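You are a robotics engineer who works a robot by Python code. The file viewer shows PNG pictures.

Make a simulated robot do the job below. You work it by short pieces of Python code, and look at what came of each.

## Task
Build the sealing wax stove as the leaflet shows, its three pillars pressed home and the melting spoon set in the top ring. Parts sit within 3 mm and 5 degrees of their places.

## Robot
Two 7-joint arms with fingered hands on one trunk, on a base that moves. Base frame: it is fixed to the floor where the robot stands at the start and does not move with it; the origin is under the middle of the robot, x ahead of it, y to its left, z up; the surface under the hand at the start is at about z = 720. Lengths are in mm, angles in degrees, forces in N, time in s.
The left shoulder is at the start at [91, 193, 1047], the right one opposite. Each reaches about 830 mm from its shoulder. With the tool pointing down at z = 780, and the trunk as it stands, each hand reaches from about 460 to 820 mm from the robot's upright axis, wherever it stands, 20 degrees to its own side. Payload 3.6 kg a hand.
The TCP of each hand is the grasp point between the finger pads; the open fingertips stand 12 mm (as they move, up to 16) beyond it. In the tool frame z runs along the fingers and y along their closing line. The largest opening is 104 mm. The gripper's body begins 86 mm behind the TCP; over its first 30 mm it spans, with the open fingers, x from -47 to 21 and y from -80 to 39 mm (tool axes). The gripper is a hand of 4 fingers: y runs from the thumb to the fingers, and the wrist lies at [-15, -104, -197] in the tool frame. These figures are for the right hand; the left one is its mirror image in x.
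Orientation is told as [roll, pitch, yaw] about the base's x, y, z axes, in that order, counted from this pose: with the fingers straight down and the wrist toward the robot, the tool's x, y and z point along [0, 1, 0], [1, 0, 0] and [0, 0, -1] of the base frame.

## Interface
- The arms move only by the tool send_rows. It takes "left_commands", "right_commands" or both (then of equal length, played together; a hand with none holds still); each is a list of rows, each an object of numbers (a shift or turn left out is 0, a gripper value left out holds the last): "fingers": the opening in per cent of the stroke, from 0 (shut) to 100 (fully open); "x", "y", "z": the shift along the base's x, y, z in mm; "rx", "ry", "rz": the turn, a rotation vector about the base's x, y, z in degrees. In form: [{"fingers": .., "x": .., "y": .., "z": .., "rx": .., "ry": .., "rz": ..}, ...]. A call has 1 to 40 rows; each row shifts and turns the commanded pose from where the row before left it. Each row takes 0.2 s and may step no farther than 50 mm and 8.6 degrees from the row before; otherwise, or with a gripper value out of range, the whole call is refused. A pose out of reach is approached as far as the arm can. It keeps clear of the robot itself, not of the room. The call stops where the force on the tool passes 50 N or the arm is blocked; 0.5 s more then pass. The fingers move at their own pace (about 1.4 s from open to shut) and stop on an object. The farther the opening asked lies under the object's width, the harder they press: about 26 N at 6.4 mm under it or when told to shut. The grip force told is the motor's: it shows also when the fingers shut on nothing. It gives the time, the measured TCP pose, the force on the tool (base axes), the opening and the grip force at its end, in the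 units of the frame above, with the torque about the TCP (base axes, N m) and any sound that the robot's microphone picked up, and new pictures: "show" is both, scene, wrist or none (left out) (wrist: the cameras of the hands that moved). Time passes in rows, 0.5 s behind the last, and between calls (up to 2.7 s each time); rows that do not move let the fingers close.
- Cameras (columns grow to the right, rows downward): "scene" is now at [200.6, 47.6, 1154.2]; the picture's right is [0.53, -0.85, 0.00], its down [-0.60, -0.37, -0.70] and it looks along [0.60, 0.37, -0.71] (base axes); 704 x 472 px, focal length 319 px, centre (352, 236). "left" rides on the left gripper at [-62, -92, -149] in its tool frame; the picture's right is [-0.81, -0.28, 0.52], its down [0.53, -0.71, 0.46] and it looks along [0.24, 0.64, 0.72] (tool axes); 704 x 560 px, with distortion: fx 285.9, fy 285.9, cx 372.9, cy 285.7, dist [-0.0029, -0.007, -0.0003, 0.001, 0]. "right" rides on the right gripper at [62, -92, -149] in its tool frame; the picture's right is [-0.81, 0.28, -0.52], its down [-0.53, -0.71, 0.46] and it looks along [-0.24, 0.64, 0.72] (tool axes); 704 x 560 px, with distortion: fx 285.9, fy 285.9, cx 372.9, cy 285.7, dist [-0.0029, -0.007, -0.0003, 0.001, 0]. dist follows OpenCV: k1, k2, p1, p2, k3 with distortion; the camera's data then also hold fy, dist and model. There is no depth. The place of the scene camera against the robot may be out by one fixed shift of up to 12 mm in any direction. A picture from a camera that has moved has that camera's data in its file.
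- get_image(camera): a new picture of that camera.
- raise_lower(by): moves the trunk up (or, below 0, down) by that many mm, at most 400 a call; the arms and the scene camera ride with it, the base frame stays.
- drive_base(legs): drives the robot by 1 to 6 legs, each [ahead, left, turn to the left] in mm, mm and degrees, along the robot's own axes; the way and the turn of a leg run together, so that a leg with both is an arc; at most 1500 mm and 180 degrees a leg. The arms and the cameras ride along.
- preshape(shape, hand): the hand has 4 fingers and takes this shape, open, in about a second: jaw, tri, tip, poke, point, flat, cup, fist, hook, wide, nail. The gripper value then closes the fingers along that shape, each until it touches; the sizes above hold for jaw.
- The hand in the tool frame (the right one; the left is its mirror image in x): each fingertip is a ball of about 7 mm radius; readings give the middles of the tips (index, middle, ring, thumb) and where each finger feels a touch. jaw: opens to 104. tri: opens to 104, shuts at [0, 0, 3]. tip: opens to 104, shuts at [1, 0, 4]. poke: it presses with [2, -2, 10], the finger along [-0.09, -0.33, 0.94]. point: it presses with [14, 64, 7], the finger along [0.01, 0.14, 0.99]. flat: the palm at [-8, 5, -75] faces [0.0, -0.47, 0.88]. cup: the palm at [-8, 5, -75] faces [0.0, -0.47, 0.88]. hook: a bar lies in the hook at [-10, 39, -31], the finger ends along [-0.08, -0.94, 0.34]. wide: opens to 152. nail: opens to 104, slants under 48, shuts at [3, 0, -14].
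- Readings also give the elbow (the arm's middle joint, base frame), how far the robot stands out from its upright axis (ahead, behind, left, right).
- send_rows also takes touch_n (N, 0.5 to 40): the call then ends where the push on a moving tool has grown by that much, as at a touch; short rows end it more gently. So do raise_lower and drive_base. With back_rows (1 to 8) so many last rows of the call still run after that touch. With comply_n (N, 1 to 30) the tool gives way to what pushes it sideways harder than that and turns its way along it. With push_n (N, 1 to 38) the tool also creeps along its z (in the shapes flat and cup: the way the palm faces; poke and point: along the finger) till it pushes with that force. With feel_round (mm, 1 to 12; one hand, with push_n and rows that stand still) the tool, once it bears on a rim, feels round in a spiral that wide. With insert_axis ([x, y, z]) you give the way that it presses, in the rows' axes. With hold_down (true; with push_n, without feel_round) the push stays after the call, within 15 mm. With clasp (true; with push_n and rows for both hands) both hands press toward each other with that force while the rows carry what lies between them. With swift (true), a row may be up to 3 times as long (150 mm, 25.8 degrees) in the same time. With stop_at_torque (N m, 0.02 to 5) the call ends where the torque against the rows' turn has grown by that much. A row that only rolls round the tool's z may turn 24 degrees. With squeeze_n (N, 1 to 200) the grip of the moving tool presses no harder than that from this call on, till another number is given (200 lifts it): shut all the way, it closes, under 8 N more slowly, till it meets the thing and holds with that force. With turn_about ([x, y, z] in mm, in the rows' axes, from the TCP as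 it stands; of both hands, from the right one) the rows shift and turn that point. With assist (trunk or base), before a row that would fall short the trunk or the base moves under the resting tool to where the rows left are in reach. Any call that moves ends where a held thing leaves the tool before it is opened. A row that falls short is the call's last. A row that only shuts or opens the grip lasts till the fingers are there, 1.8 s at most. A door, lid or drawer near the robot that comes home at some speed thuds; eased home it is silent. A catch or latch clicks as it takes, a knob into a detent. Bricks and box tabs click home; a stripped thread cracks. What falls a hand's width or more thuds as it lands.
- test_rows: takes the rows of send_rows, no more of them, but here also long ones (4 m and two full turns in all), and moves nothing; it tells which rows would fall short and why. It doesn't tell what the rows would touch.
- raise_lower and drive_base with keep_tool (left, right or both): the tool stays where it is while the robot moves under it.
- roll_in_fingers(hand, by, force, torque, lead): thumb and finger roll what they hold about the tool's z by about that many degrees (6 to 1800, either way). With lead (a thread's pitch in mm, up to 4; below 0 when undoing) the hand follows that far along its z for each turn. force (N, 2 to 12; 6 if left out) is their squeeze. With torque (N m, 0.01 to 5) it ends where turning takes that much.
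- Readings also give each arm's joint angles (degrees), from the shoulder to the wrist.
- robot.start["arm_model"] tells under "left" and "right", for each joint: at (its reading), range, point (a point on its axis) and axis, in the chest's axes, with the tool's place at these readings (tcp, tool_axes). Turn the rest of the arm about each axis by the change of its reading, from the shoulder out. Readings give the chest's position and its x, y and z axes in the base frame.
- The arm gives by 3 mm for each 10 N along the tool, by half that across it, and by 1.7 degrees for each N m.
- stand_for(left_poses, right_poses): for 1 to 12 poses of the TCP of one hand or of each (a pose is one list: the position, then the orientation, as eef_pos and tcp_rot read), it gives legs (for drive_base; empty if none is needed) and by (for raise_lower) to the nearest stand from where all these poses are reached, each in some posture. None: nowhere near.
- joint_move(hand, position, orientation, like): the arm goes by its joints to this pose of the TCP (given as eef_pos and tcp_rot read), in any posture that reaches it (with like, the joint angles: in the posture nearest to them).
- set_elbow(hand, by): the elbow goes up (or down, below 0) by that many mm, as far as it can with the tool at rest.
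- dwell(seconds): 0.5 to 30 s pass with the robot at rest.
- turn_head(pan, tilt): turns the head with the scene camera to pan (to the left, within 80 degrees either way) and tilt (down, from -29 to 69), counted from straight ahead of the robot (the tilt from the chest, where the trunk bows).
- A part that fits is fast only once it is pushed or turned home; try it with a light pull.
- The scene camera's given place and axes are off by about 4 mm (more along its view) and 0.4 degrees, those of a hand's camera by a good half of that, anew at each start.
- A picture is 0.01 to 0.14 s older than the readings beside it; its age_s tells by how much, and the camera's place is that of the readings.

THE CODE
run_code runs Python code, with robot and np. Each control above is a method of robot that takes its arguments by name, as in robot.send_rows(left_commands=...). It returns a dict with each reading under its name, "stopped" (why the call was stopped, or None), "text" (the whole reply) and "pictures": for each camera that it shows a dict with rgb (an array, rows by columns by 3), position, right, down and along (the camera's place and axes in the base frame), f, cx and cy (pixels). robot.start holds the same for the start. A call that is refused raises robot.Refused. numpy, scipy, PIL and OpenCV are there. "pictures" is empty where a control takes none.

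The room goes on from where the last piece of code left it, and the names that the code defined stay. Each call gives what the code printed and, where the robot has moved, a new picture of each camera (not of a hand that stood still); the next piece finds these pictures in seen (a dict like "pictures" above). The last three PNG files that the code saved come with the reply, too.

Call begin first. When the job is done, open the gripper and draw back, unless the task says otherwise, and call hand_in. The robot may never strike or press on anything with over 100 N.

Request:
begin()

```text
The code runs in /workdir/runs/start0.
time: 0.0
left_eef_pos: [349.6, 474.4, 958.9]
left_tcp_rot: [0.1, 0.0, 0.0]
left_ft_force: [0.0, 0.1, -0.5]
left_ft_torque: [0.02, 0.0, -0.01]
left_grip_width: 103.6
left_gripper_force: 0.0
left_shape: jaw
left_fingertips: [[-6.9, 57.5, 2.5], [11.5, 59.0, 3.7], [28.5, 60.1, -0.3], [0.4, -59.1, 2.3]]
left_joint angles: [9.7, 64.1, 71.8, 119.7, 83.1, -101.4, 5.0]
left_elbow: [49.9, 482.4, 942.1]
right_eef_pos: [470.9, 12.0, 990.1]
right_tcp_rot: [0.0, 0.0, 0.0]
right_ft_force: [-0.1, -0.4, 0.2]
right_ft_torque: [0.02, -0.03, 0.01]
right_grip_width: 103.4
right_gripper_force: 0.1
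right_shape: jaw
right_fingertips: [[6.1, 58.7, 2.7], [-11.0, 59.2, 4.4], [-27.6, 59.2, -0.3], [-0.3, -58.7, 1.3]]
right_joint angles: [127.4, 18.5, -63.9, 117.4, 64.2, -115.2, 85.3]
right_elbow: [393.0, -267.5, 1068.3]
trunk travel left (down, up): [-275.0, 261.0]
robot x, y, heading: [-0.2, 1.7, -0.2]
stands out: [547.0, 288.0, 565.0, 332.0]
chest position: [74.9, -0.4, 1058.0]
chest axes: [[0.8142, 0.0, -0.5806], [0.0, 1.0, 0.0], [0.5806, 0.0, 0.8142]]
head pan, tilt: [31.8, 45.3]
at 0 s; pictures: scene, right, left
```

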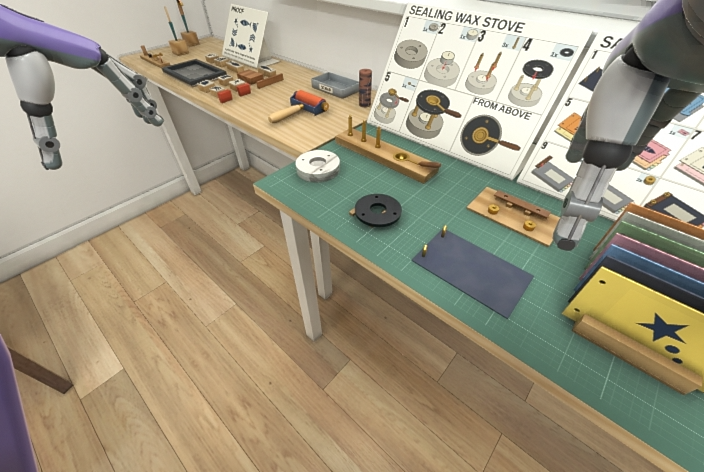

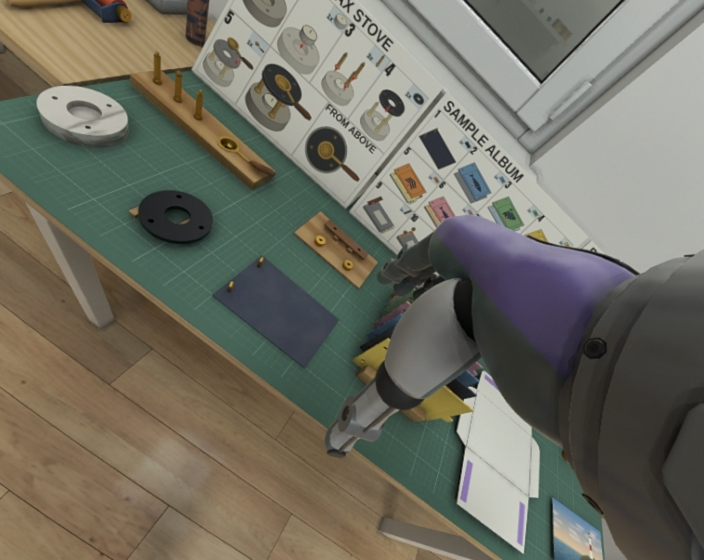

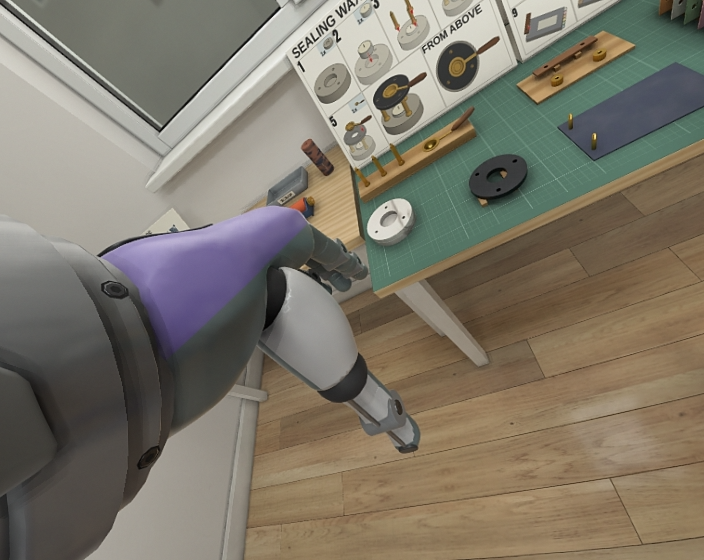

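```python
import numpy as np, cv2, json
from PIL import Image
S=robot.start
print(S.keys())
print({k:(v if k!='rgb' else v.shape) for k,v in S['pictures']['scene'].items()})
print({k:(v if k!='rgb' else v.shape) for k,v in S['pictures']['left'].items()})
print(S['arm_model'])
def crop(p,box,s,name):
    im=Image.fromarray(p['rgb']).crop(box)
    im=im.resize((int(im.width*s),int(im.height*s)),Image.LANCZOS); im.save(name)
crop(S['pictures']['scene'],(290,0,600,240),4,'a.png')
crop(S['pictures']['right'],(20,0,440,260),3,'b.png')
```

```text
dict_keys(['stopped', 'text', 'time', 'left_eef_pos', 'left_tcp_rot', 'left_ft_force', 'left_ft_torque', 'left_grip_width', 'left_gripper_force', 'left_shape', 'left_fingertips', 'left_joint angles', 'left_elbow', 'right_eef_pos', 'right_tcp_rot', 'right_ft_force', 'right_ft_torque', 'right_grip_width', 'right_gripper_force', 'right_shape', 'right_fingertips', 'right_joint angles', 'right_elbow', 'trunk travel left (down, up)', 'robot x, y, heading', 'stands out', 'chest position', 'chest axes', 'head pan, tilt', 'pictures', 'arm_model'])
{'position': array([ 200.6,   47.6, 1154.2]), 'right': array([ 0.5268, -0.85  ,  0.    ]), 'down': array([-0.604 , -0.3744, -0.7036]), 'along': array([ 0.598 ,  0.3706, -0.7106]), 'f': 318.8, 'cx': 352.0, 'cy': 236.0, 'age_s': 0.031, 'rgb': (472, 704, 3)}
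{'position': array([ 258.1,  413. , 1108.7]), 'right': array([-0.2753, -0.8104, -0.5171]), 'down': array([-0.7137,  0.5327, -0.4548]), 'along': array([ 0.6441,  0.2438, -0.7251]), 'f': 285.9, 'cx': 372.9, 'cy': 285.7, 'fy': 285.9, 'dist': array([-0.0029, -0.007 , -0.0003,  0.001 ,  0.    ]), 'model': 'radial', 'age_s': 0.023, 'rgb': (560, 704, 3)}
{'left': {'at': [9.72, 64.13, 71.78, 119.72, 83.13, -101.37, 5.04], 'range': [[-66.0, 170.0], [-23.0, 147.0], [-147.0, 147.0], [2.0, 144.0], [-164.0, 164.0], [-115.0, 115.0], [-172.0, 172.0]], 'point': [[20.0, 124.6, 0.0], [20.0, 192.6, 0.0], [26.9, 276.8, -40.3], [47.8, 485.4, -108.1], [61.7, 506.3, -14.8], [82.5, 489.4, 179.3], [134.9, 489.4, 162.7]], 'axis': [[0.0, -1.0, 0.0], [0.9857, 0.0, 0.1688], [-0.0737, -0.8998, 0.4301], [0.9837, -0.1364, -0.1169], [-0.1058, 0.086, -0.9907], [-0.0264, -0.9961, -0.0837], [-0.9537, 0.0, 0.3008]], 'slides': [False, False, False, False, False, False, False], 'tcp': [282.0, 474.4, 79.3], 'tool_axes': [[0.0, 1.0, 0.0], [0.8142, 0.0, 0.5806], [0.5806, 0.0, -0.8142]]}, 'right': {'at': [127.37, 18.45, -63.91, 117.39, 64.17, -115.17, 85.3], 'range': [[-66.0, 170.0], [-23.0, 147.0], [-147.0, 147.0], [2.0, 144.0], [-164.0, 164.0], [-115.0, 115.0], [-172.0, 172.0]], 'point': [[20.0, -124.6, 0.0], [20.0, -192.6, 0.0], [90.6, -222.2, 53.9], [254.0, -266.5, 194.8], [237.7, -180.2, 235.1], [162.6, -3.5, 274.0], [215.1, -3.5, 257.4]], 'axis': [[0.0, -1.0, 0.0], [0.6069, 0.0, -0.7948], [0.7539, -0.3166, 0.5757], [-0.6557, -0.4172, 0.6293], [-0.3832, 0.902, 0.1987], [0.2999, -0.0819, 0.9504], [0.9536, 0.0, -0.3009]], 'slides': [False, False, False, False, False, False, False], 'tcp': [362.2, 11.5, 174.0], 'tool_axes': [[0.0, 1.0, 0.0001], [0.8142, -0.0001, 0.5805], [0.5805, 0.0, -0.8142]]}}
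at 0 s; pictures: a.png, b.png
```

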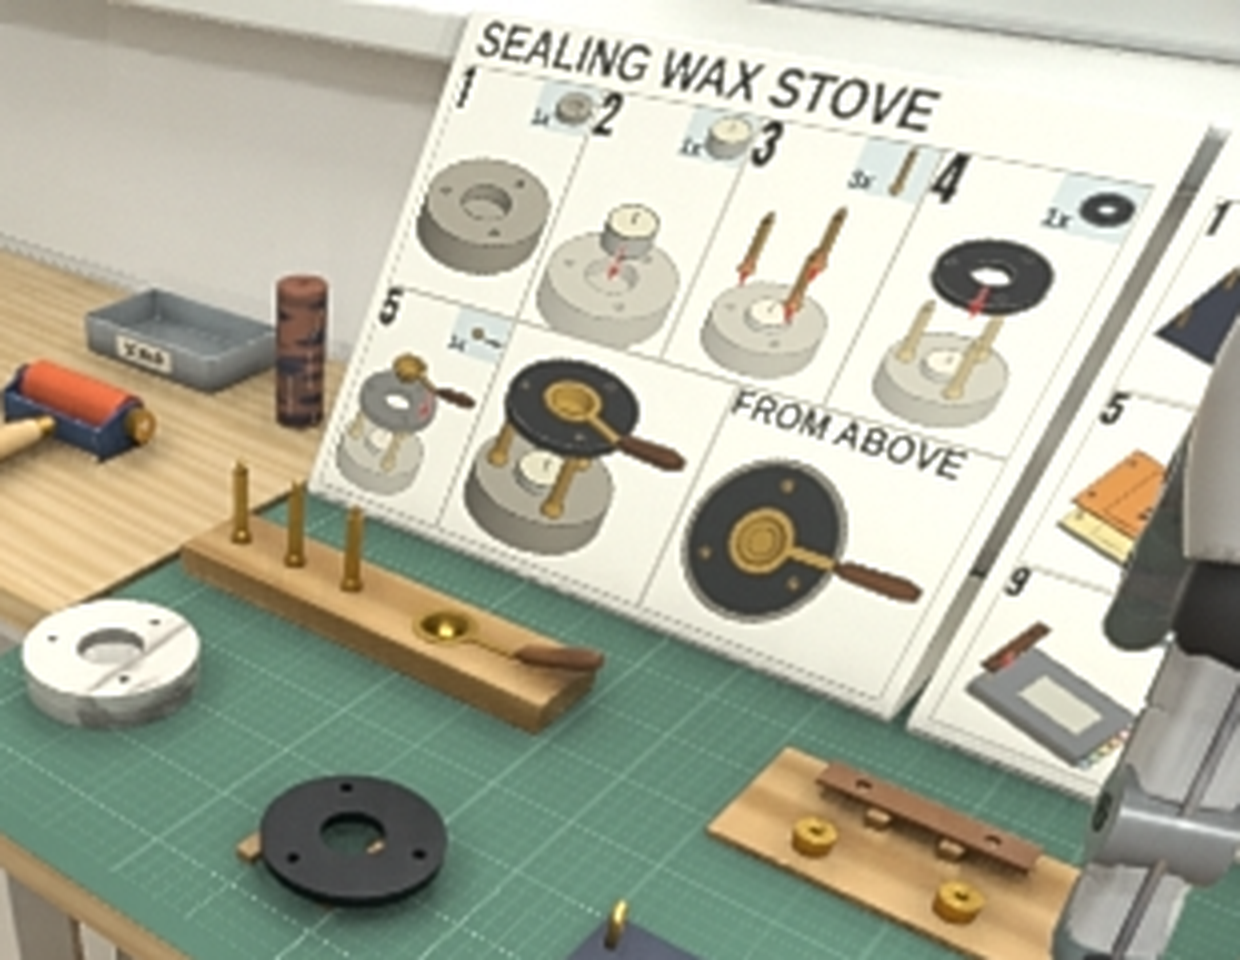

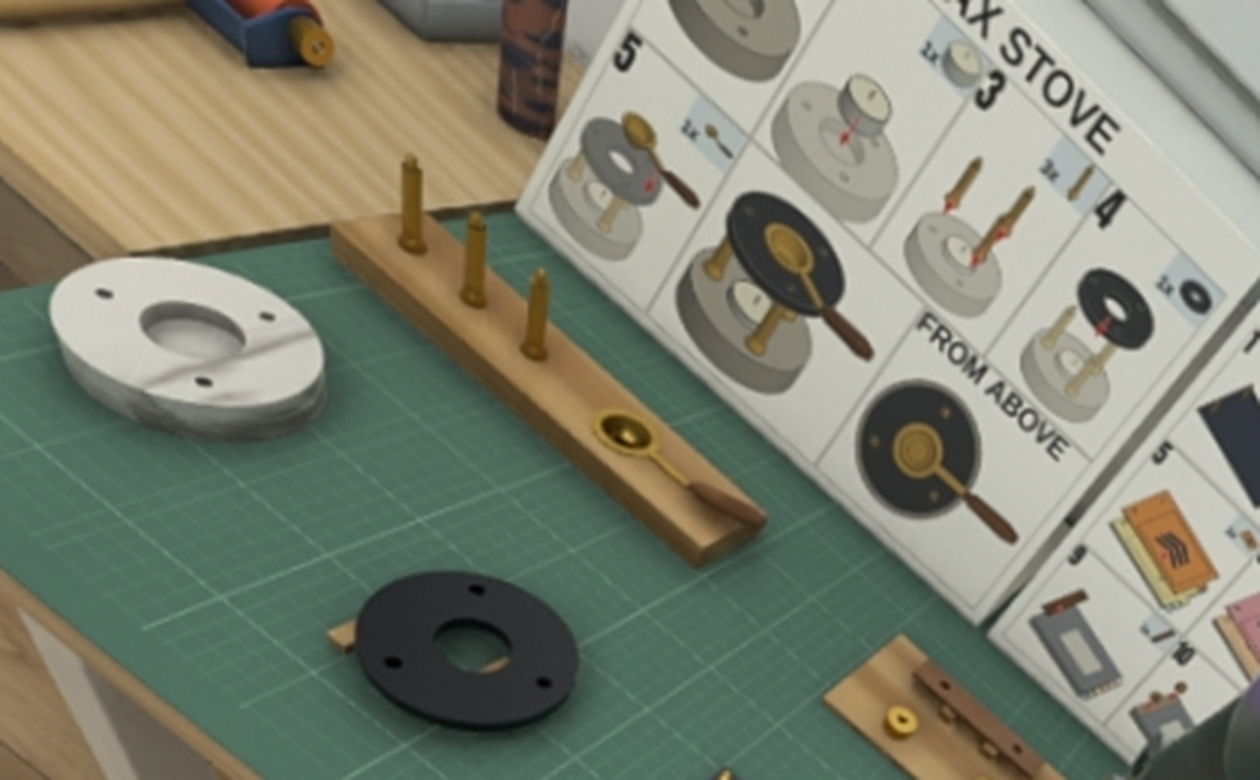

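```python
def save(p,name,s=1):
    im=Image.fromarray(p['rgb'])
    if s!=1: im=im.resize((int(im.width*s),int(im.height*s)),Image.LANCZOS)
    im.save(name)
r=robot.turn_head(pan=-25,tilt=40); p1=r['pictures']['scene']; save(p1,'a.png',2)
r=robot.turn_head(pan=5,tilt=35); p2=r['pictures']['scene']; save(p2,'b.png',2)
r=robot.turn_head(pan=45,tilt=25); p3=r['pictures']['scene']; save(p3,'c.png',2)
print(r['text'])
```

```text
time: 4.5
left_eef_pos: [349.6, 474.4, 958.9]
left_tcp_rot: [0.1, 0.0, 0.0]
left_ft_force: [-0.5, 0.5, 0.1]
left_ft_torque: [-0.03, -0.02, -0.03]
left_grip_width: 103.6
left_gripper_force: 0.1
left_shape: jaw
left_fingertips: [[-6.9, 57.5, 2.5], [11.5, 59.0, 3.7], [28.5, 60.1, -0.3], [0.4, -59.1, 2.3]]
left_joint angles: [9.7, 64.1, 71.8, 119.7, 83.1, -101.4, 5.0]
left_elbow: [49.9, 482.4, 942.1]
right_eef_pos: [470.9, 12.0, 990.1]
right_tcp_rot: [0.0, 0.0, 0.0]
right_ft_force: [0.7, -0.2, -0.1]
right_ft_torque: [0.02, 0.02, 0.0]
right_grip_width: 103.4
right_gripper_force: 0.1
right_shape: jaw
right_fingertips: [[6.1, 58.7, 2.7], [-11.0, 59.2, 4.4], [-27.6, 59.2, -0.3], [-0.3, -58.7, 1.3]]
right_joint angles: [127.4, 18.5, -63.9, 117.4, 64.2, -115.2, 85.3]
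right_elbow: [393.0, -267.5, 1068.3]
trunk travel left (down, up): [-275.0, 261.0]
robot x, y, heading: [-0.2, 1.7, -0.2]
stands out: [547.0, 288.0, 565.0, 332.0]
chest position: [74.9, -0.4, 1058.0]
chest axes: [[0.8142, 0.0, -0.5806], [0.0, 1.0, 0.0], [0.5806, 0.0, 0.8142]]
head pan, tilt: [44.9, 25.0]
at 4 s; pictures: scene, a.png, b.png, c.png
```

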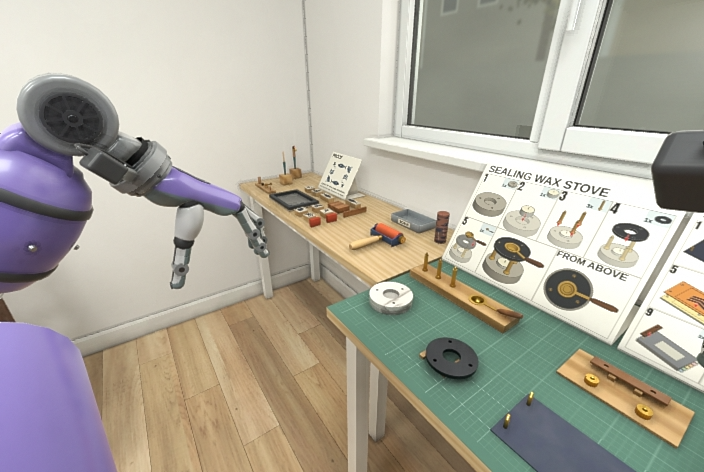

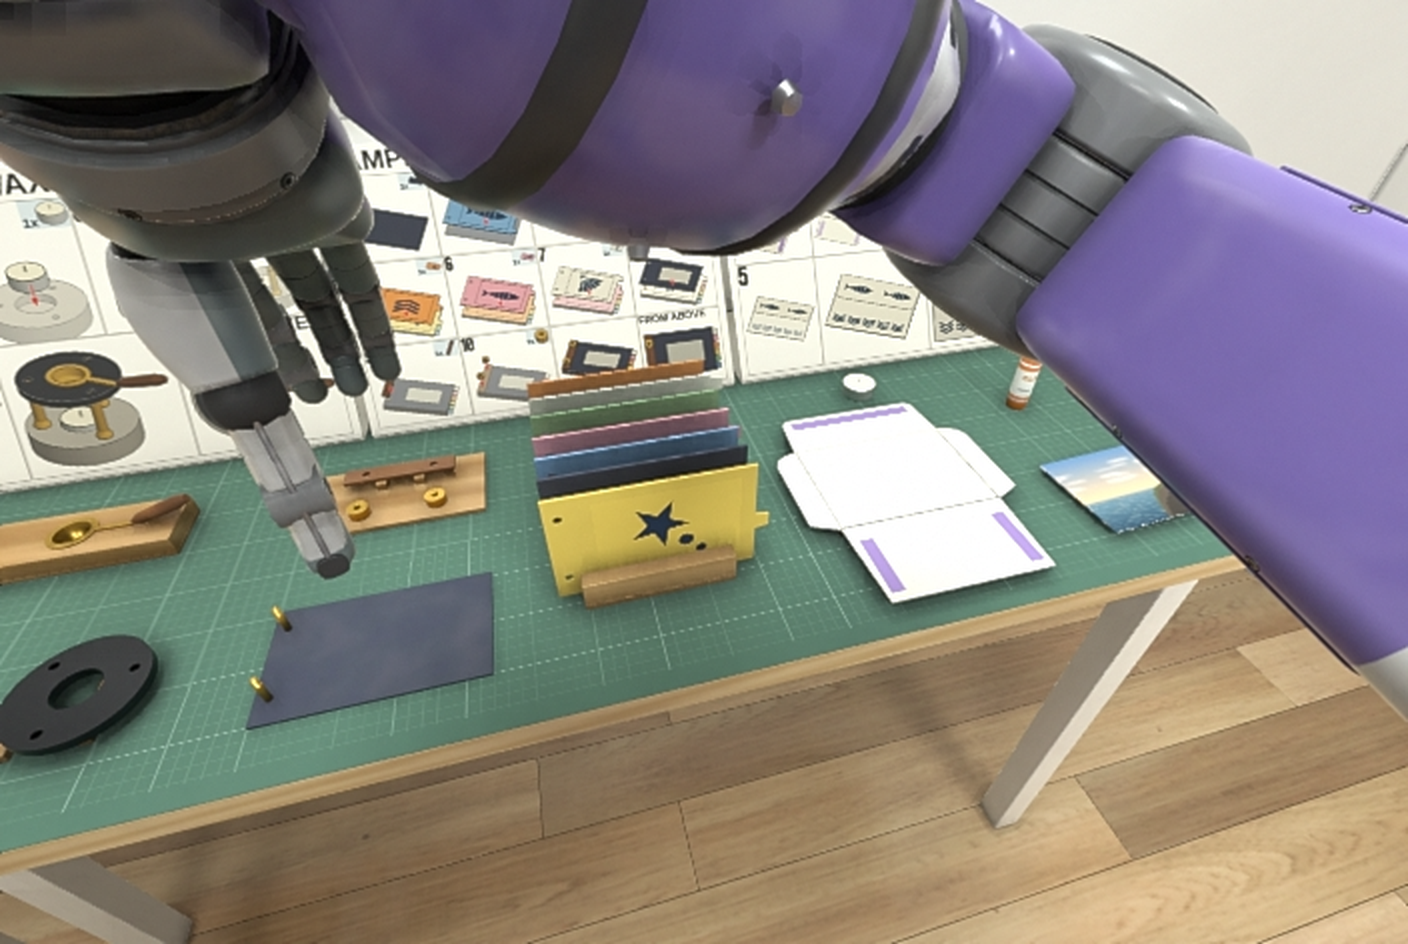

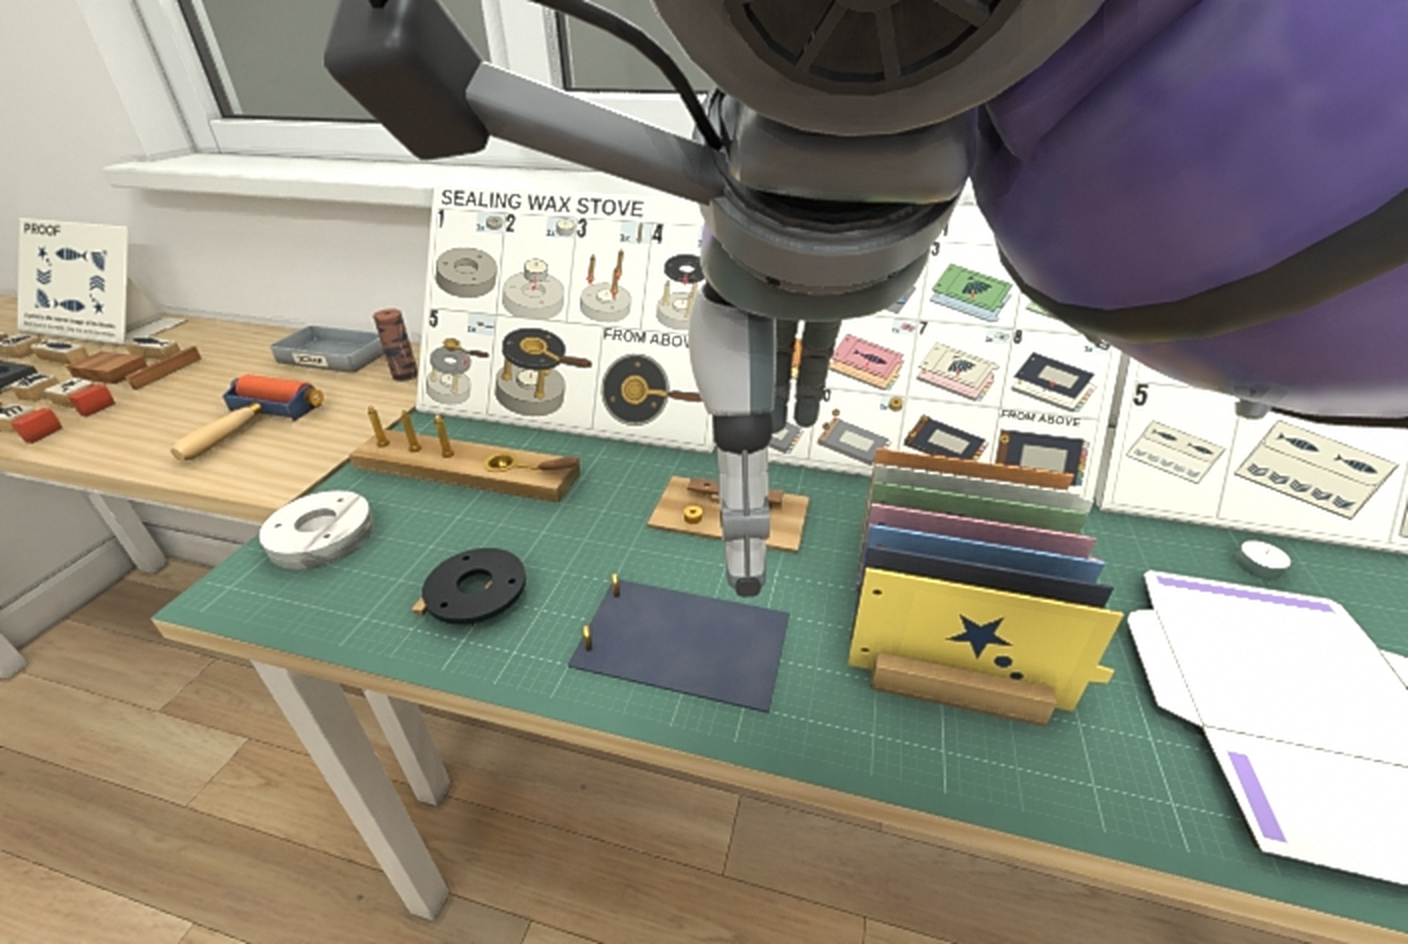

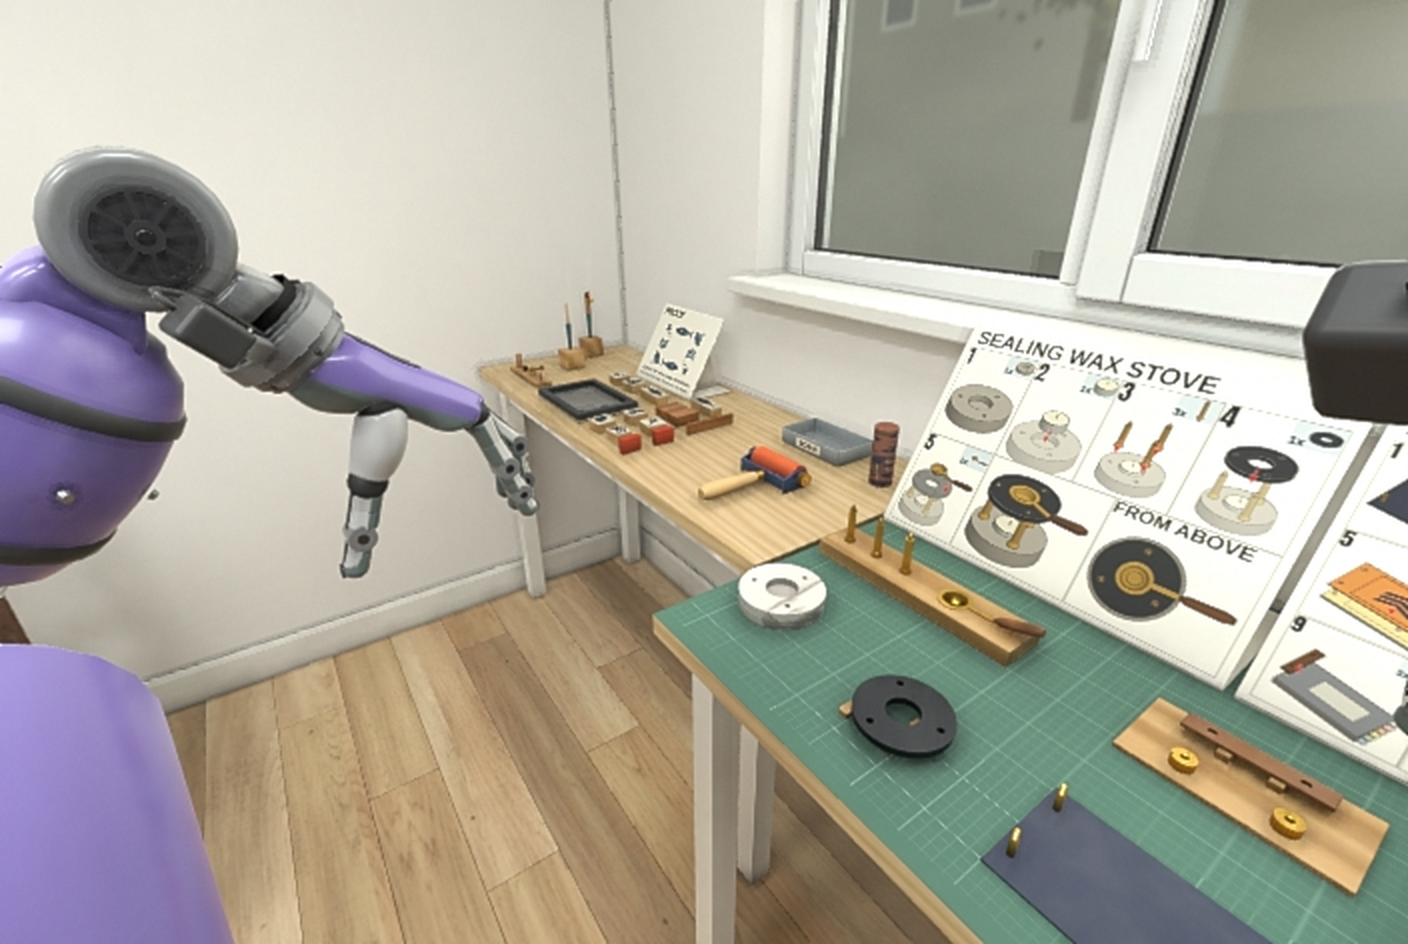

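```python
from scipy.spatial.transform import Rotation as Rot
from scipy.optimize import least_squares
def Kmat(p): return np.array([[p['f'],0,p['cx']],[0,p.get('fy',p['f']),p['cy']],[0,0,1.]])
def ray(p,u,v):
    if 'dist' in p:
        x,y=cv2.undistortPoints(np.array([[[u,v]]],float),Kmat(p),np.array(p['dist'],float))[0,0]
    else: x,y=(u-p['cx'])/p['f'],(v-p['cy'])/p['f']
    d=x*np.array(p['right'])+y*np.array(p['down'])+np.array(p['along'])
    return np.array(p['position'],float),d/np.linalg.norm(d)
def onz(p,u,v,z):
    o,d=ray(p,u,v); return o+d*(z-o[2])/d[2]
def proj(p,P):
    P=np.atleast_2d(np.array(P,float))-np.array(p['position'])
    X=np.stack([P@p['right'],P@p['down'],P@p['along']],1)
    x=X[:,0]/X[:,2]; y=X[:,1]/X[:,2]
    if 'dist' in p:
        k1,k2,p1_,p2_,k3=p['dist']; r2=x*x+y*y; g=1+k1*r2+k2*r2**2+k3*r2**3
        x,y=x*g+2*p1_*x*y+p2_*(r2+2*x*x), y*g+p1_*(r2+2*y*y)+2*p2_*x*y
    return np.stack([p['f']*x+p['cx'],p.get('fy',p['f'])*y+p['cy']],1)
def tri(obs):
    A=np.zeros((3,3));b=np.zeros(3);R=[]
    for p,u,v in obs:
        o,d=ray(p,u,v);M=np.eye(3)-np.outer(d,d);A+=M;b+=M@o;R.append((o,M))
    P=np.linalg.solve(A,b)
    return P,[round(float(np.linalg.norm(M@(P-o))),1) for o,M in R]
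np.set_printoptions(precision=1,suppress=True,linewidth=160)
s0=S['pictures']['scene'];r0=S['pictures']['right'];l0=S['pictures']['left']
print('base',tri([(s0,290+111/4,645/4),(r0,20+193/3,328/3),(l0,390,218)]))
print('ring',tri([(s0,290+353/4,833/4),(r0,20+473/3,644/3),(l0,498,175)]))
print('pil1 top',tri([(s0,290+240/4,462/4),(r0,20+410/3,156/3)]))
print('pil1 bot',tri([(s0,290+241/4,538/4),(r0,20+412/3,246/3)]))
print('pil2 top',tri([(s0,290+297/4,482/4),(r0,20+476/3,213/3)]))
print('pil3 top',tri([(s0,290+356/4,508/4),(r0,20+541/3,270/3)]))
print('spoon',tri([(s0,290+445/4,627/4),(r0,20+625/3,433/3),(l0,430,145)]))
print('spoon end',tri([(s0,290+602/4,660/4),(r0,20+765/3,520/3),(l0,473,109)]))
print('corner',tri([(s0,254,184),(l0,373,290)]))
print('tea',onz(p1,859/2,383/2,735),onz(p2,1265/2,555/2,735))
for uv in [(0,855),(600,700),(1200,560)]: print('edge',onz(p1,uv[0]/2,uv[1]/2,720))
for uv in [(0,490),(370,437),(740,382),(1000,345)]: print('leaflet bottom',onz(p1,uv[0]/2,uv[1]/2,720))
print('leaf',onz(s0,290+310/4,495/4,720),onz(s0,290+890/4,720/4,720))
print('leaf top',tri([(s0,290+470/4,15/4),(l0,288,54)]))
print('files',onz(p1,560/2,595/2,720),onz(p1,760/2,560/2,720))
print('glue',onz(p1,1016/2,403/2,720))
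```

```text
base (array([707.3, 452.3, 746. ]), [4.6, 3.4, 2.3])
ring (array([644.6, 260. , 736.1]), [2.3, 1.5, 1.4])
pil1 top (array([845.7, 450. , 803.1]), [4.1, 4.1])
pil1 bot (array([842.3, 447. , 755.3]), [4.2, 4.2])
pil2 top (array([829.9, 400.5, 809.5]), [3.8, 3.8])
pil3 top (array([825. , 358.9, 807.2]), [2.8, 2.8])
spoon (array([834.3, 301.9, 740. ]), [4.2, 3.1, 1.5])
spoon end (array([821.7, 202.5, 757. ]), [4.9, 1.6, 3.4])
corner (array([584.1, 543. , 729.2]), [1.7, 1.7])
tea [ 745.9 -504.6  735. ] [ 745.1 -511.6  735. ]
edge [535.3 296.7 720. ]
edge [477.5 -78.4 720. ]
edge [ 377.8 -626.3  720. ]
leaflet bottom [972.  415.2 720. ]
leaflet bottom [907.6  59.6 720. ]
leaflet bottom [ 832.1 -382.4  720. ]
leaflet bottom [ 763.2 -761.   720. ]
leaf [985.1 480.1 720. ] [917.6  53.8 720. ]
leaf top (array([1112.5,  447.5,  986.4]), [7.8, 7.8])
files [588.8 -77.7 720. ] [ 550.5 -256.7  720. ]
glue [ 644.2 -669.8  720. ]
at 4 s; pictures: none, as the robot has not moved
```

```python
R0=np.array([[0,1,0],[1,0,0],[0,0,-1.]]).T
def Rm(rpy): return Rot.from_euler('xyz',rpy,degrees=True).as_matrix()@R0
def rpy_of(R): return Rot.from_matrix(R@R0.T).as_euler('xyz',degrees=True)
ST={'r':r}
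def upd(r):
    ST['r']=r; return r
def pose(h,r=None):
    r=r or ST['r']; return np.array(r[h+'_eef_pos'],float),Rm(r[h+'_tcp_rot'])
def brief(r,h=None):
    for k in ([h] if h else ['left','right']):
        print(k,'t',r['time'],'pos',r[k+'_eef_pos'],'rot',r[k+'_tcp_rot'],'F',r[k+'_ft_force'],'T',r[k+'_ft_torque'],'w',r[k+'_grip_width'],'gf',r[k+'_gripper_force'],'stop',r['stopped'])
def mkrows(h,pos=None,rpy=None,step=35,rstep=7,fingers=None,start=None,n=None):
    p,R=start or pose(h)
    dp=np.zeros(3) if pos is None else np.array(pos,float)-p
    rv=np.zeros(3) if rpy is None else Rot.from_matrix(Rm(rpy)@R.T).as_rotvec(degrees=True)
    n=n or max(1,int(np.ceil(max(np.linalg.norm(dp)/step,np.linalg.norm(rv)/rstep))))
    rows=[]
    for i in range(n):
        d=dict(zip(['x','y','z','rx','ry','rz'],[float(a) for a in np.r_[dp,rv]/n]))
        if fingers is not None: d['fingers']=float(fingers)
        rows.append(d)
    return rows
def go(h,pos=None,rpy=None,step=35,rstep=7,fingers=None,quiet=False,**kw):
    rows=mkrows(h,pos,rpy,step,rstep,fingers)
    for i in range(0,len(rows),40):
        r=upd(robot.send_rows(**{h+'_commands':rows[i:i+40]},**kw))
        if r['stopped']: break
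    if not quiet: brief(r,h)
    return r
def rel(h,d,**kw):
    return go(h,pose(h)[0]+np.array(d,float),**kw)
def test(h,pos=None,rpy=None):
    t=robot.test_rows(**{h+'_commands':mkrows(h,pos,rpy)}); print(t['text']); return t
PICS={}
def snap(cam,name=None):
    g=robot.get_image(camera=cam); p=g['pictures'][cam]
    p['read']={k:v for k,v in ST['r'].items() if k not in('pictures','text')}
    if name: PICS[name]=p
    return p
nv=np.array([np.cos(np.radians(-10)),np.sin(np.radians(-10)),0]); tv=np.array([-nv[1],nv[0],0])
def nt(P): return np.array([P[:3]@nv,P[:3]@tv,P[2]])
def W(n,t,z): return nv*n+tv*t+np.array([0,0,z])
print('leg',nt(onz(s0,313,338,0)),nt(onz(s0,325,298,0)),nt(onz(p1,1000/2,825/2,0)))
print(robot.stand_for(right_poses=[[707,452,760,0,0,20],[842,447,790,0,0,20],[645,260,740,0,0,20],[825,225,760,0,0,0],[842,447,860,0,0,20]])['text'])
print(robot.stand_for(right_poses=[[745,-508,735,0,0,50]])['text'])
test('left',[600,500,880],[0,0,0])
```

```text
leg [526.7 585.6   0. ] [686.5 680.8   0. ] [ 513.4 -607.5    0. ]
legs: [[225.0, 375.0, 0.0]]
by: 0.0
legs: [[225.0, -150.0, 0.0]]
by: 0.0
every row is in reach
left fingertips at the last pose, as now bent (base frame): [[659.0, 494.0, 877.0], [660.0, 511.0, 876.0], [661.0, 528.0, 880.0], [542.0, 500.0, 878.0]]
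at 4 s; pictures: scene
```

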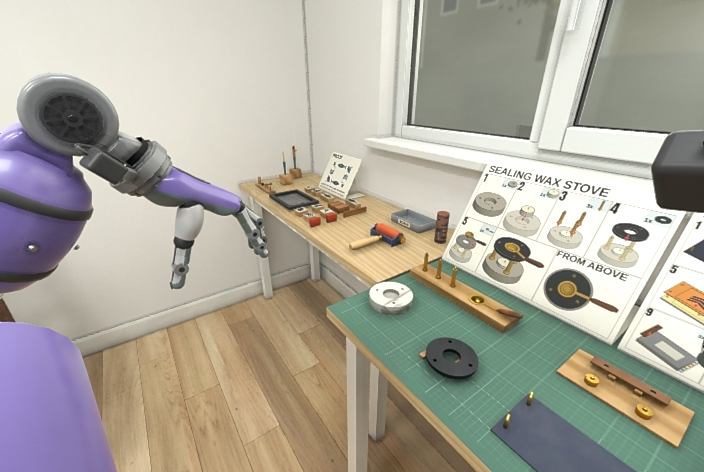

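```python
go('left',[610,490,860],[0,0,0])
a=snap('left','L1'); save(a,'a.png',2)
```

```text
left t 6.5 pos [609.6, 489.5, 861.1] rot [0.0, 0.2, 0.0] F [-0.3, 0.0, -0.1] T [0.01, 0.01, 0.01] w 103.7 gf 0.0 stop None
at 6 s; pictures: scene, left, a.png
```

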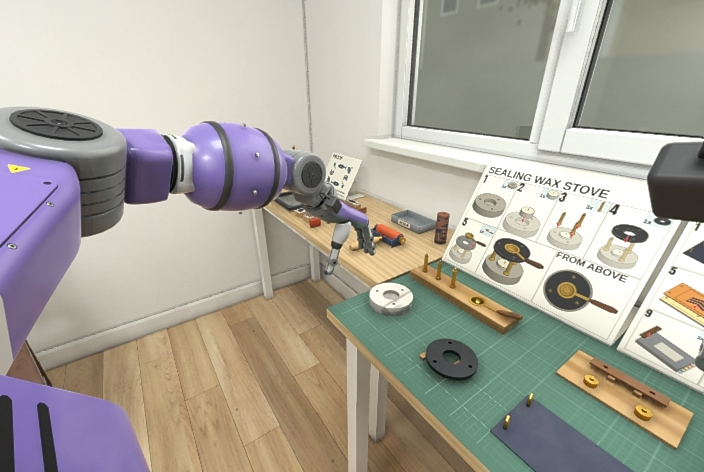

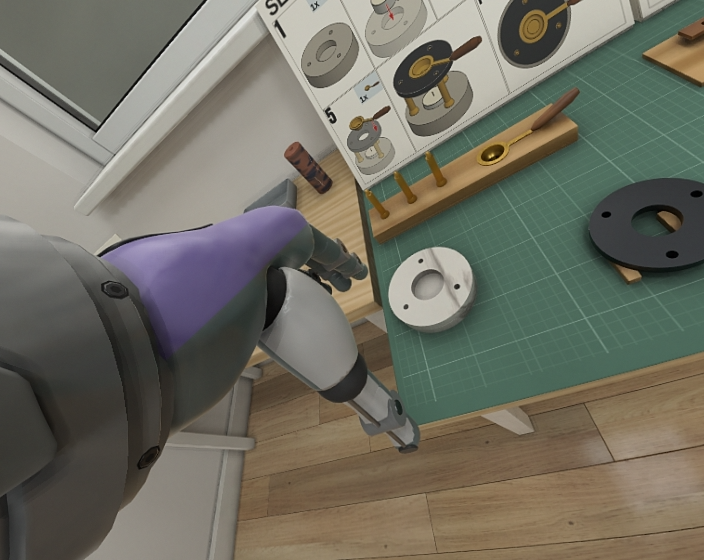

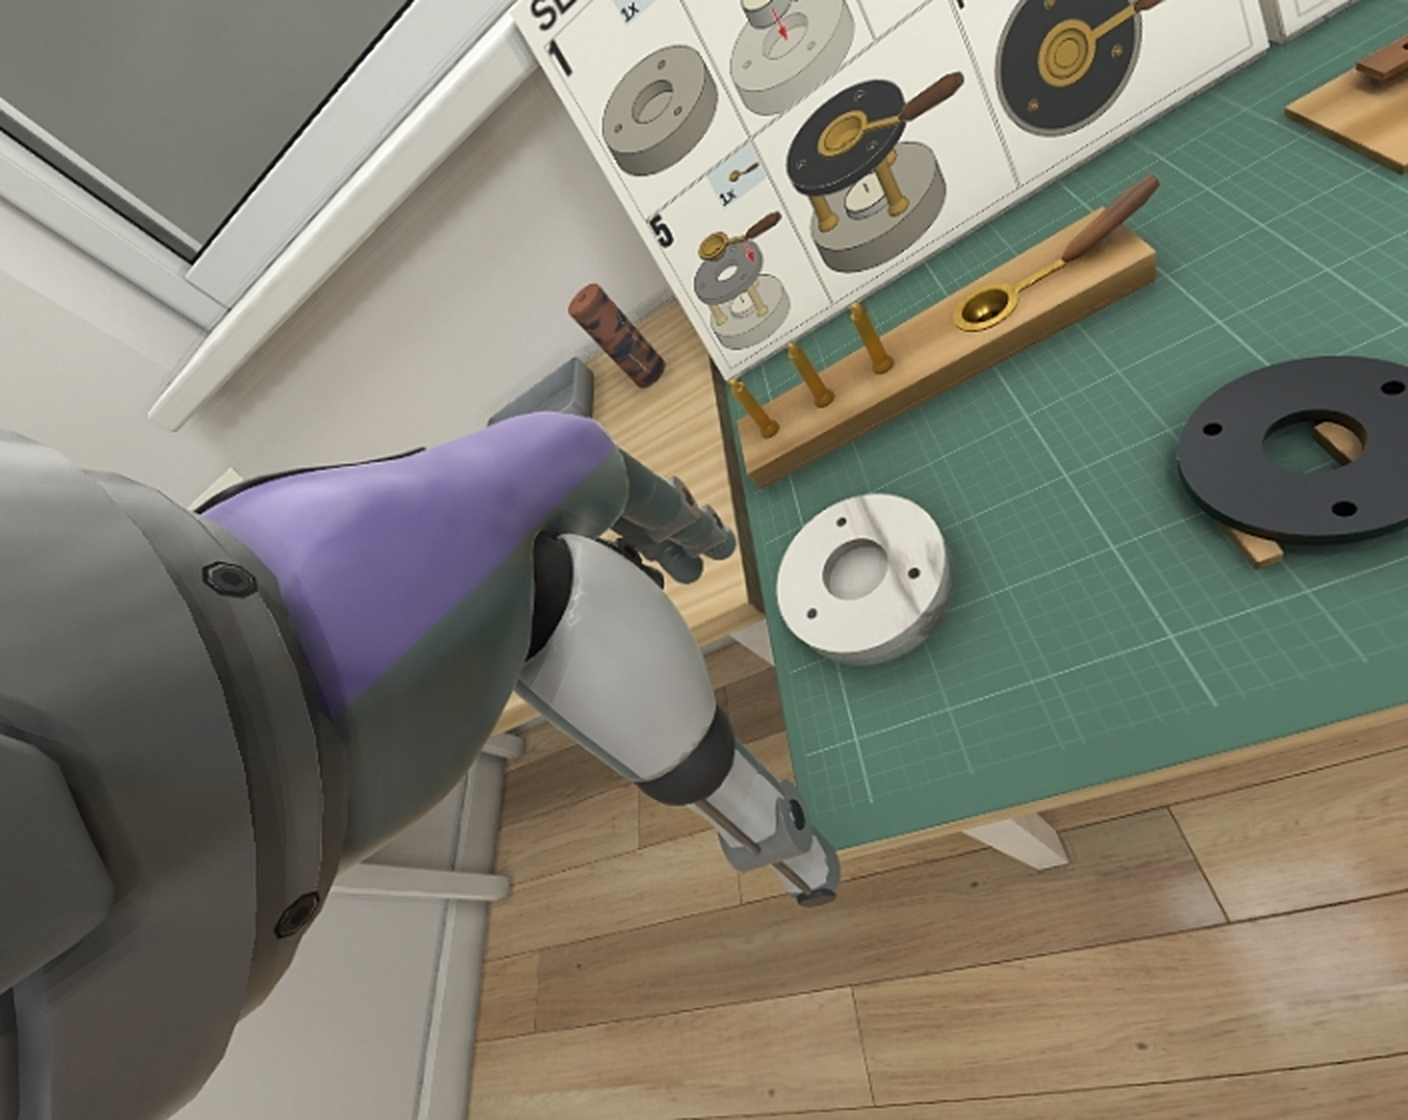

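```python
go('left',[690,500,800],[0,0,0])
a=snap('left','L2'); save(a,'a.png',2)
test('left',[730,370,900],[0,-25,-10])
```

```text
left t 7.6 pos [690.3, 501.0, 798.3] rot [-0.2, 0.0, 0.0] F [0.5, -0.5, 0.8] T [0.01, 0.01, 0.01] w 103.7 gf 0.1 stop None
every row is in reach
left fingertips at the last pose, as now bent (base frame): [[782.0, 355.0, 922.0], [786.0, 371.0, 922.0], [789.0, 388.0, 926.0], [679.0, 379.0, 873.0]]
at 8 s; pictures: scene, left, a.png
```

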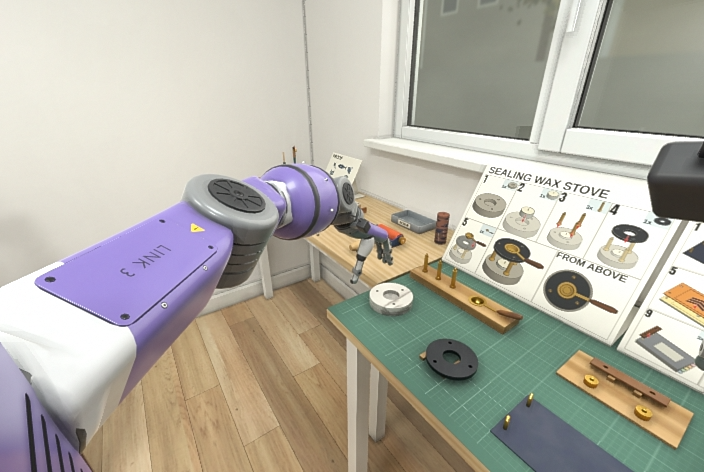

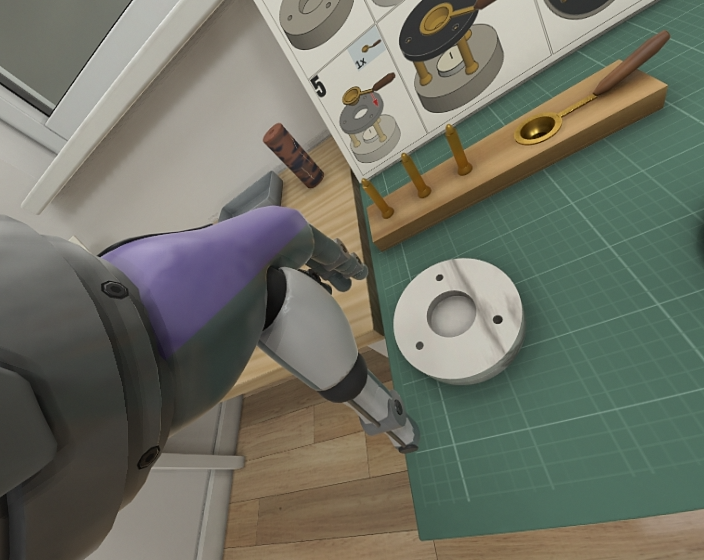

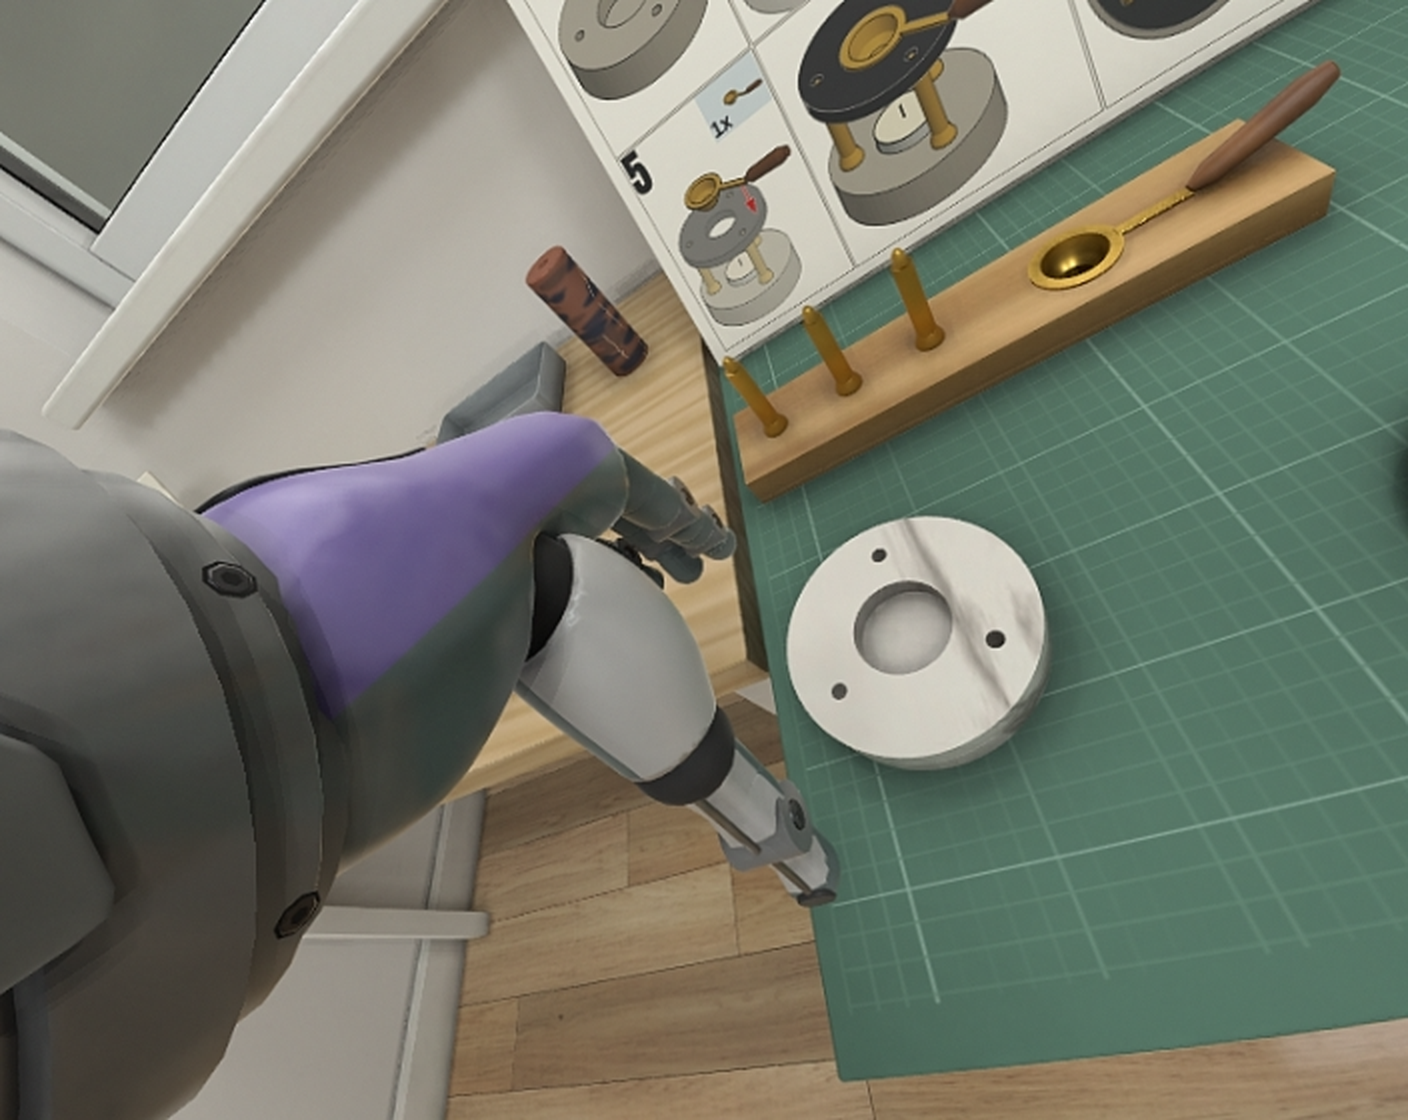

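```python
go('left',[690,480,880],[0,0,0],quiet=True)
go('left',[790,370,930],[0,-25,-10])
a=snap('left','L3'); save(a,'a.png',2)
```

```text
left t 10.0 pos [790.1, 371.1, 932.1] rot [0.5, -25.0, -10.2] F [0.3, -0.6, -0.4] T [-0.01, 0.04, 0.0] w 103.7 gf 0.1 stop None
at 10 s; pictures: scene, left, a.png
```

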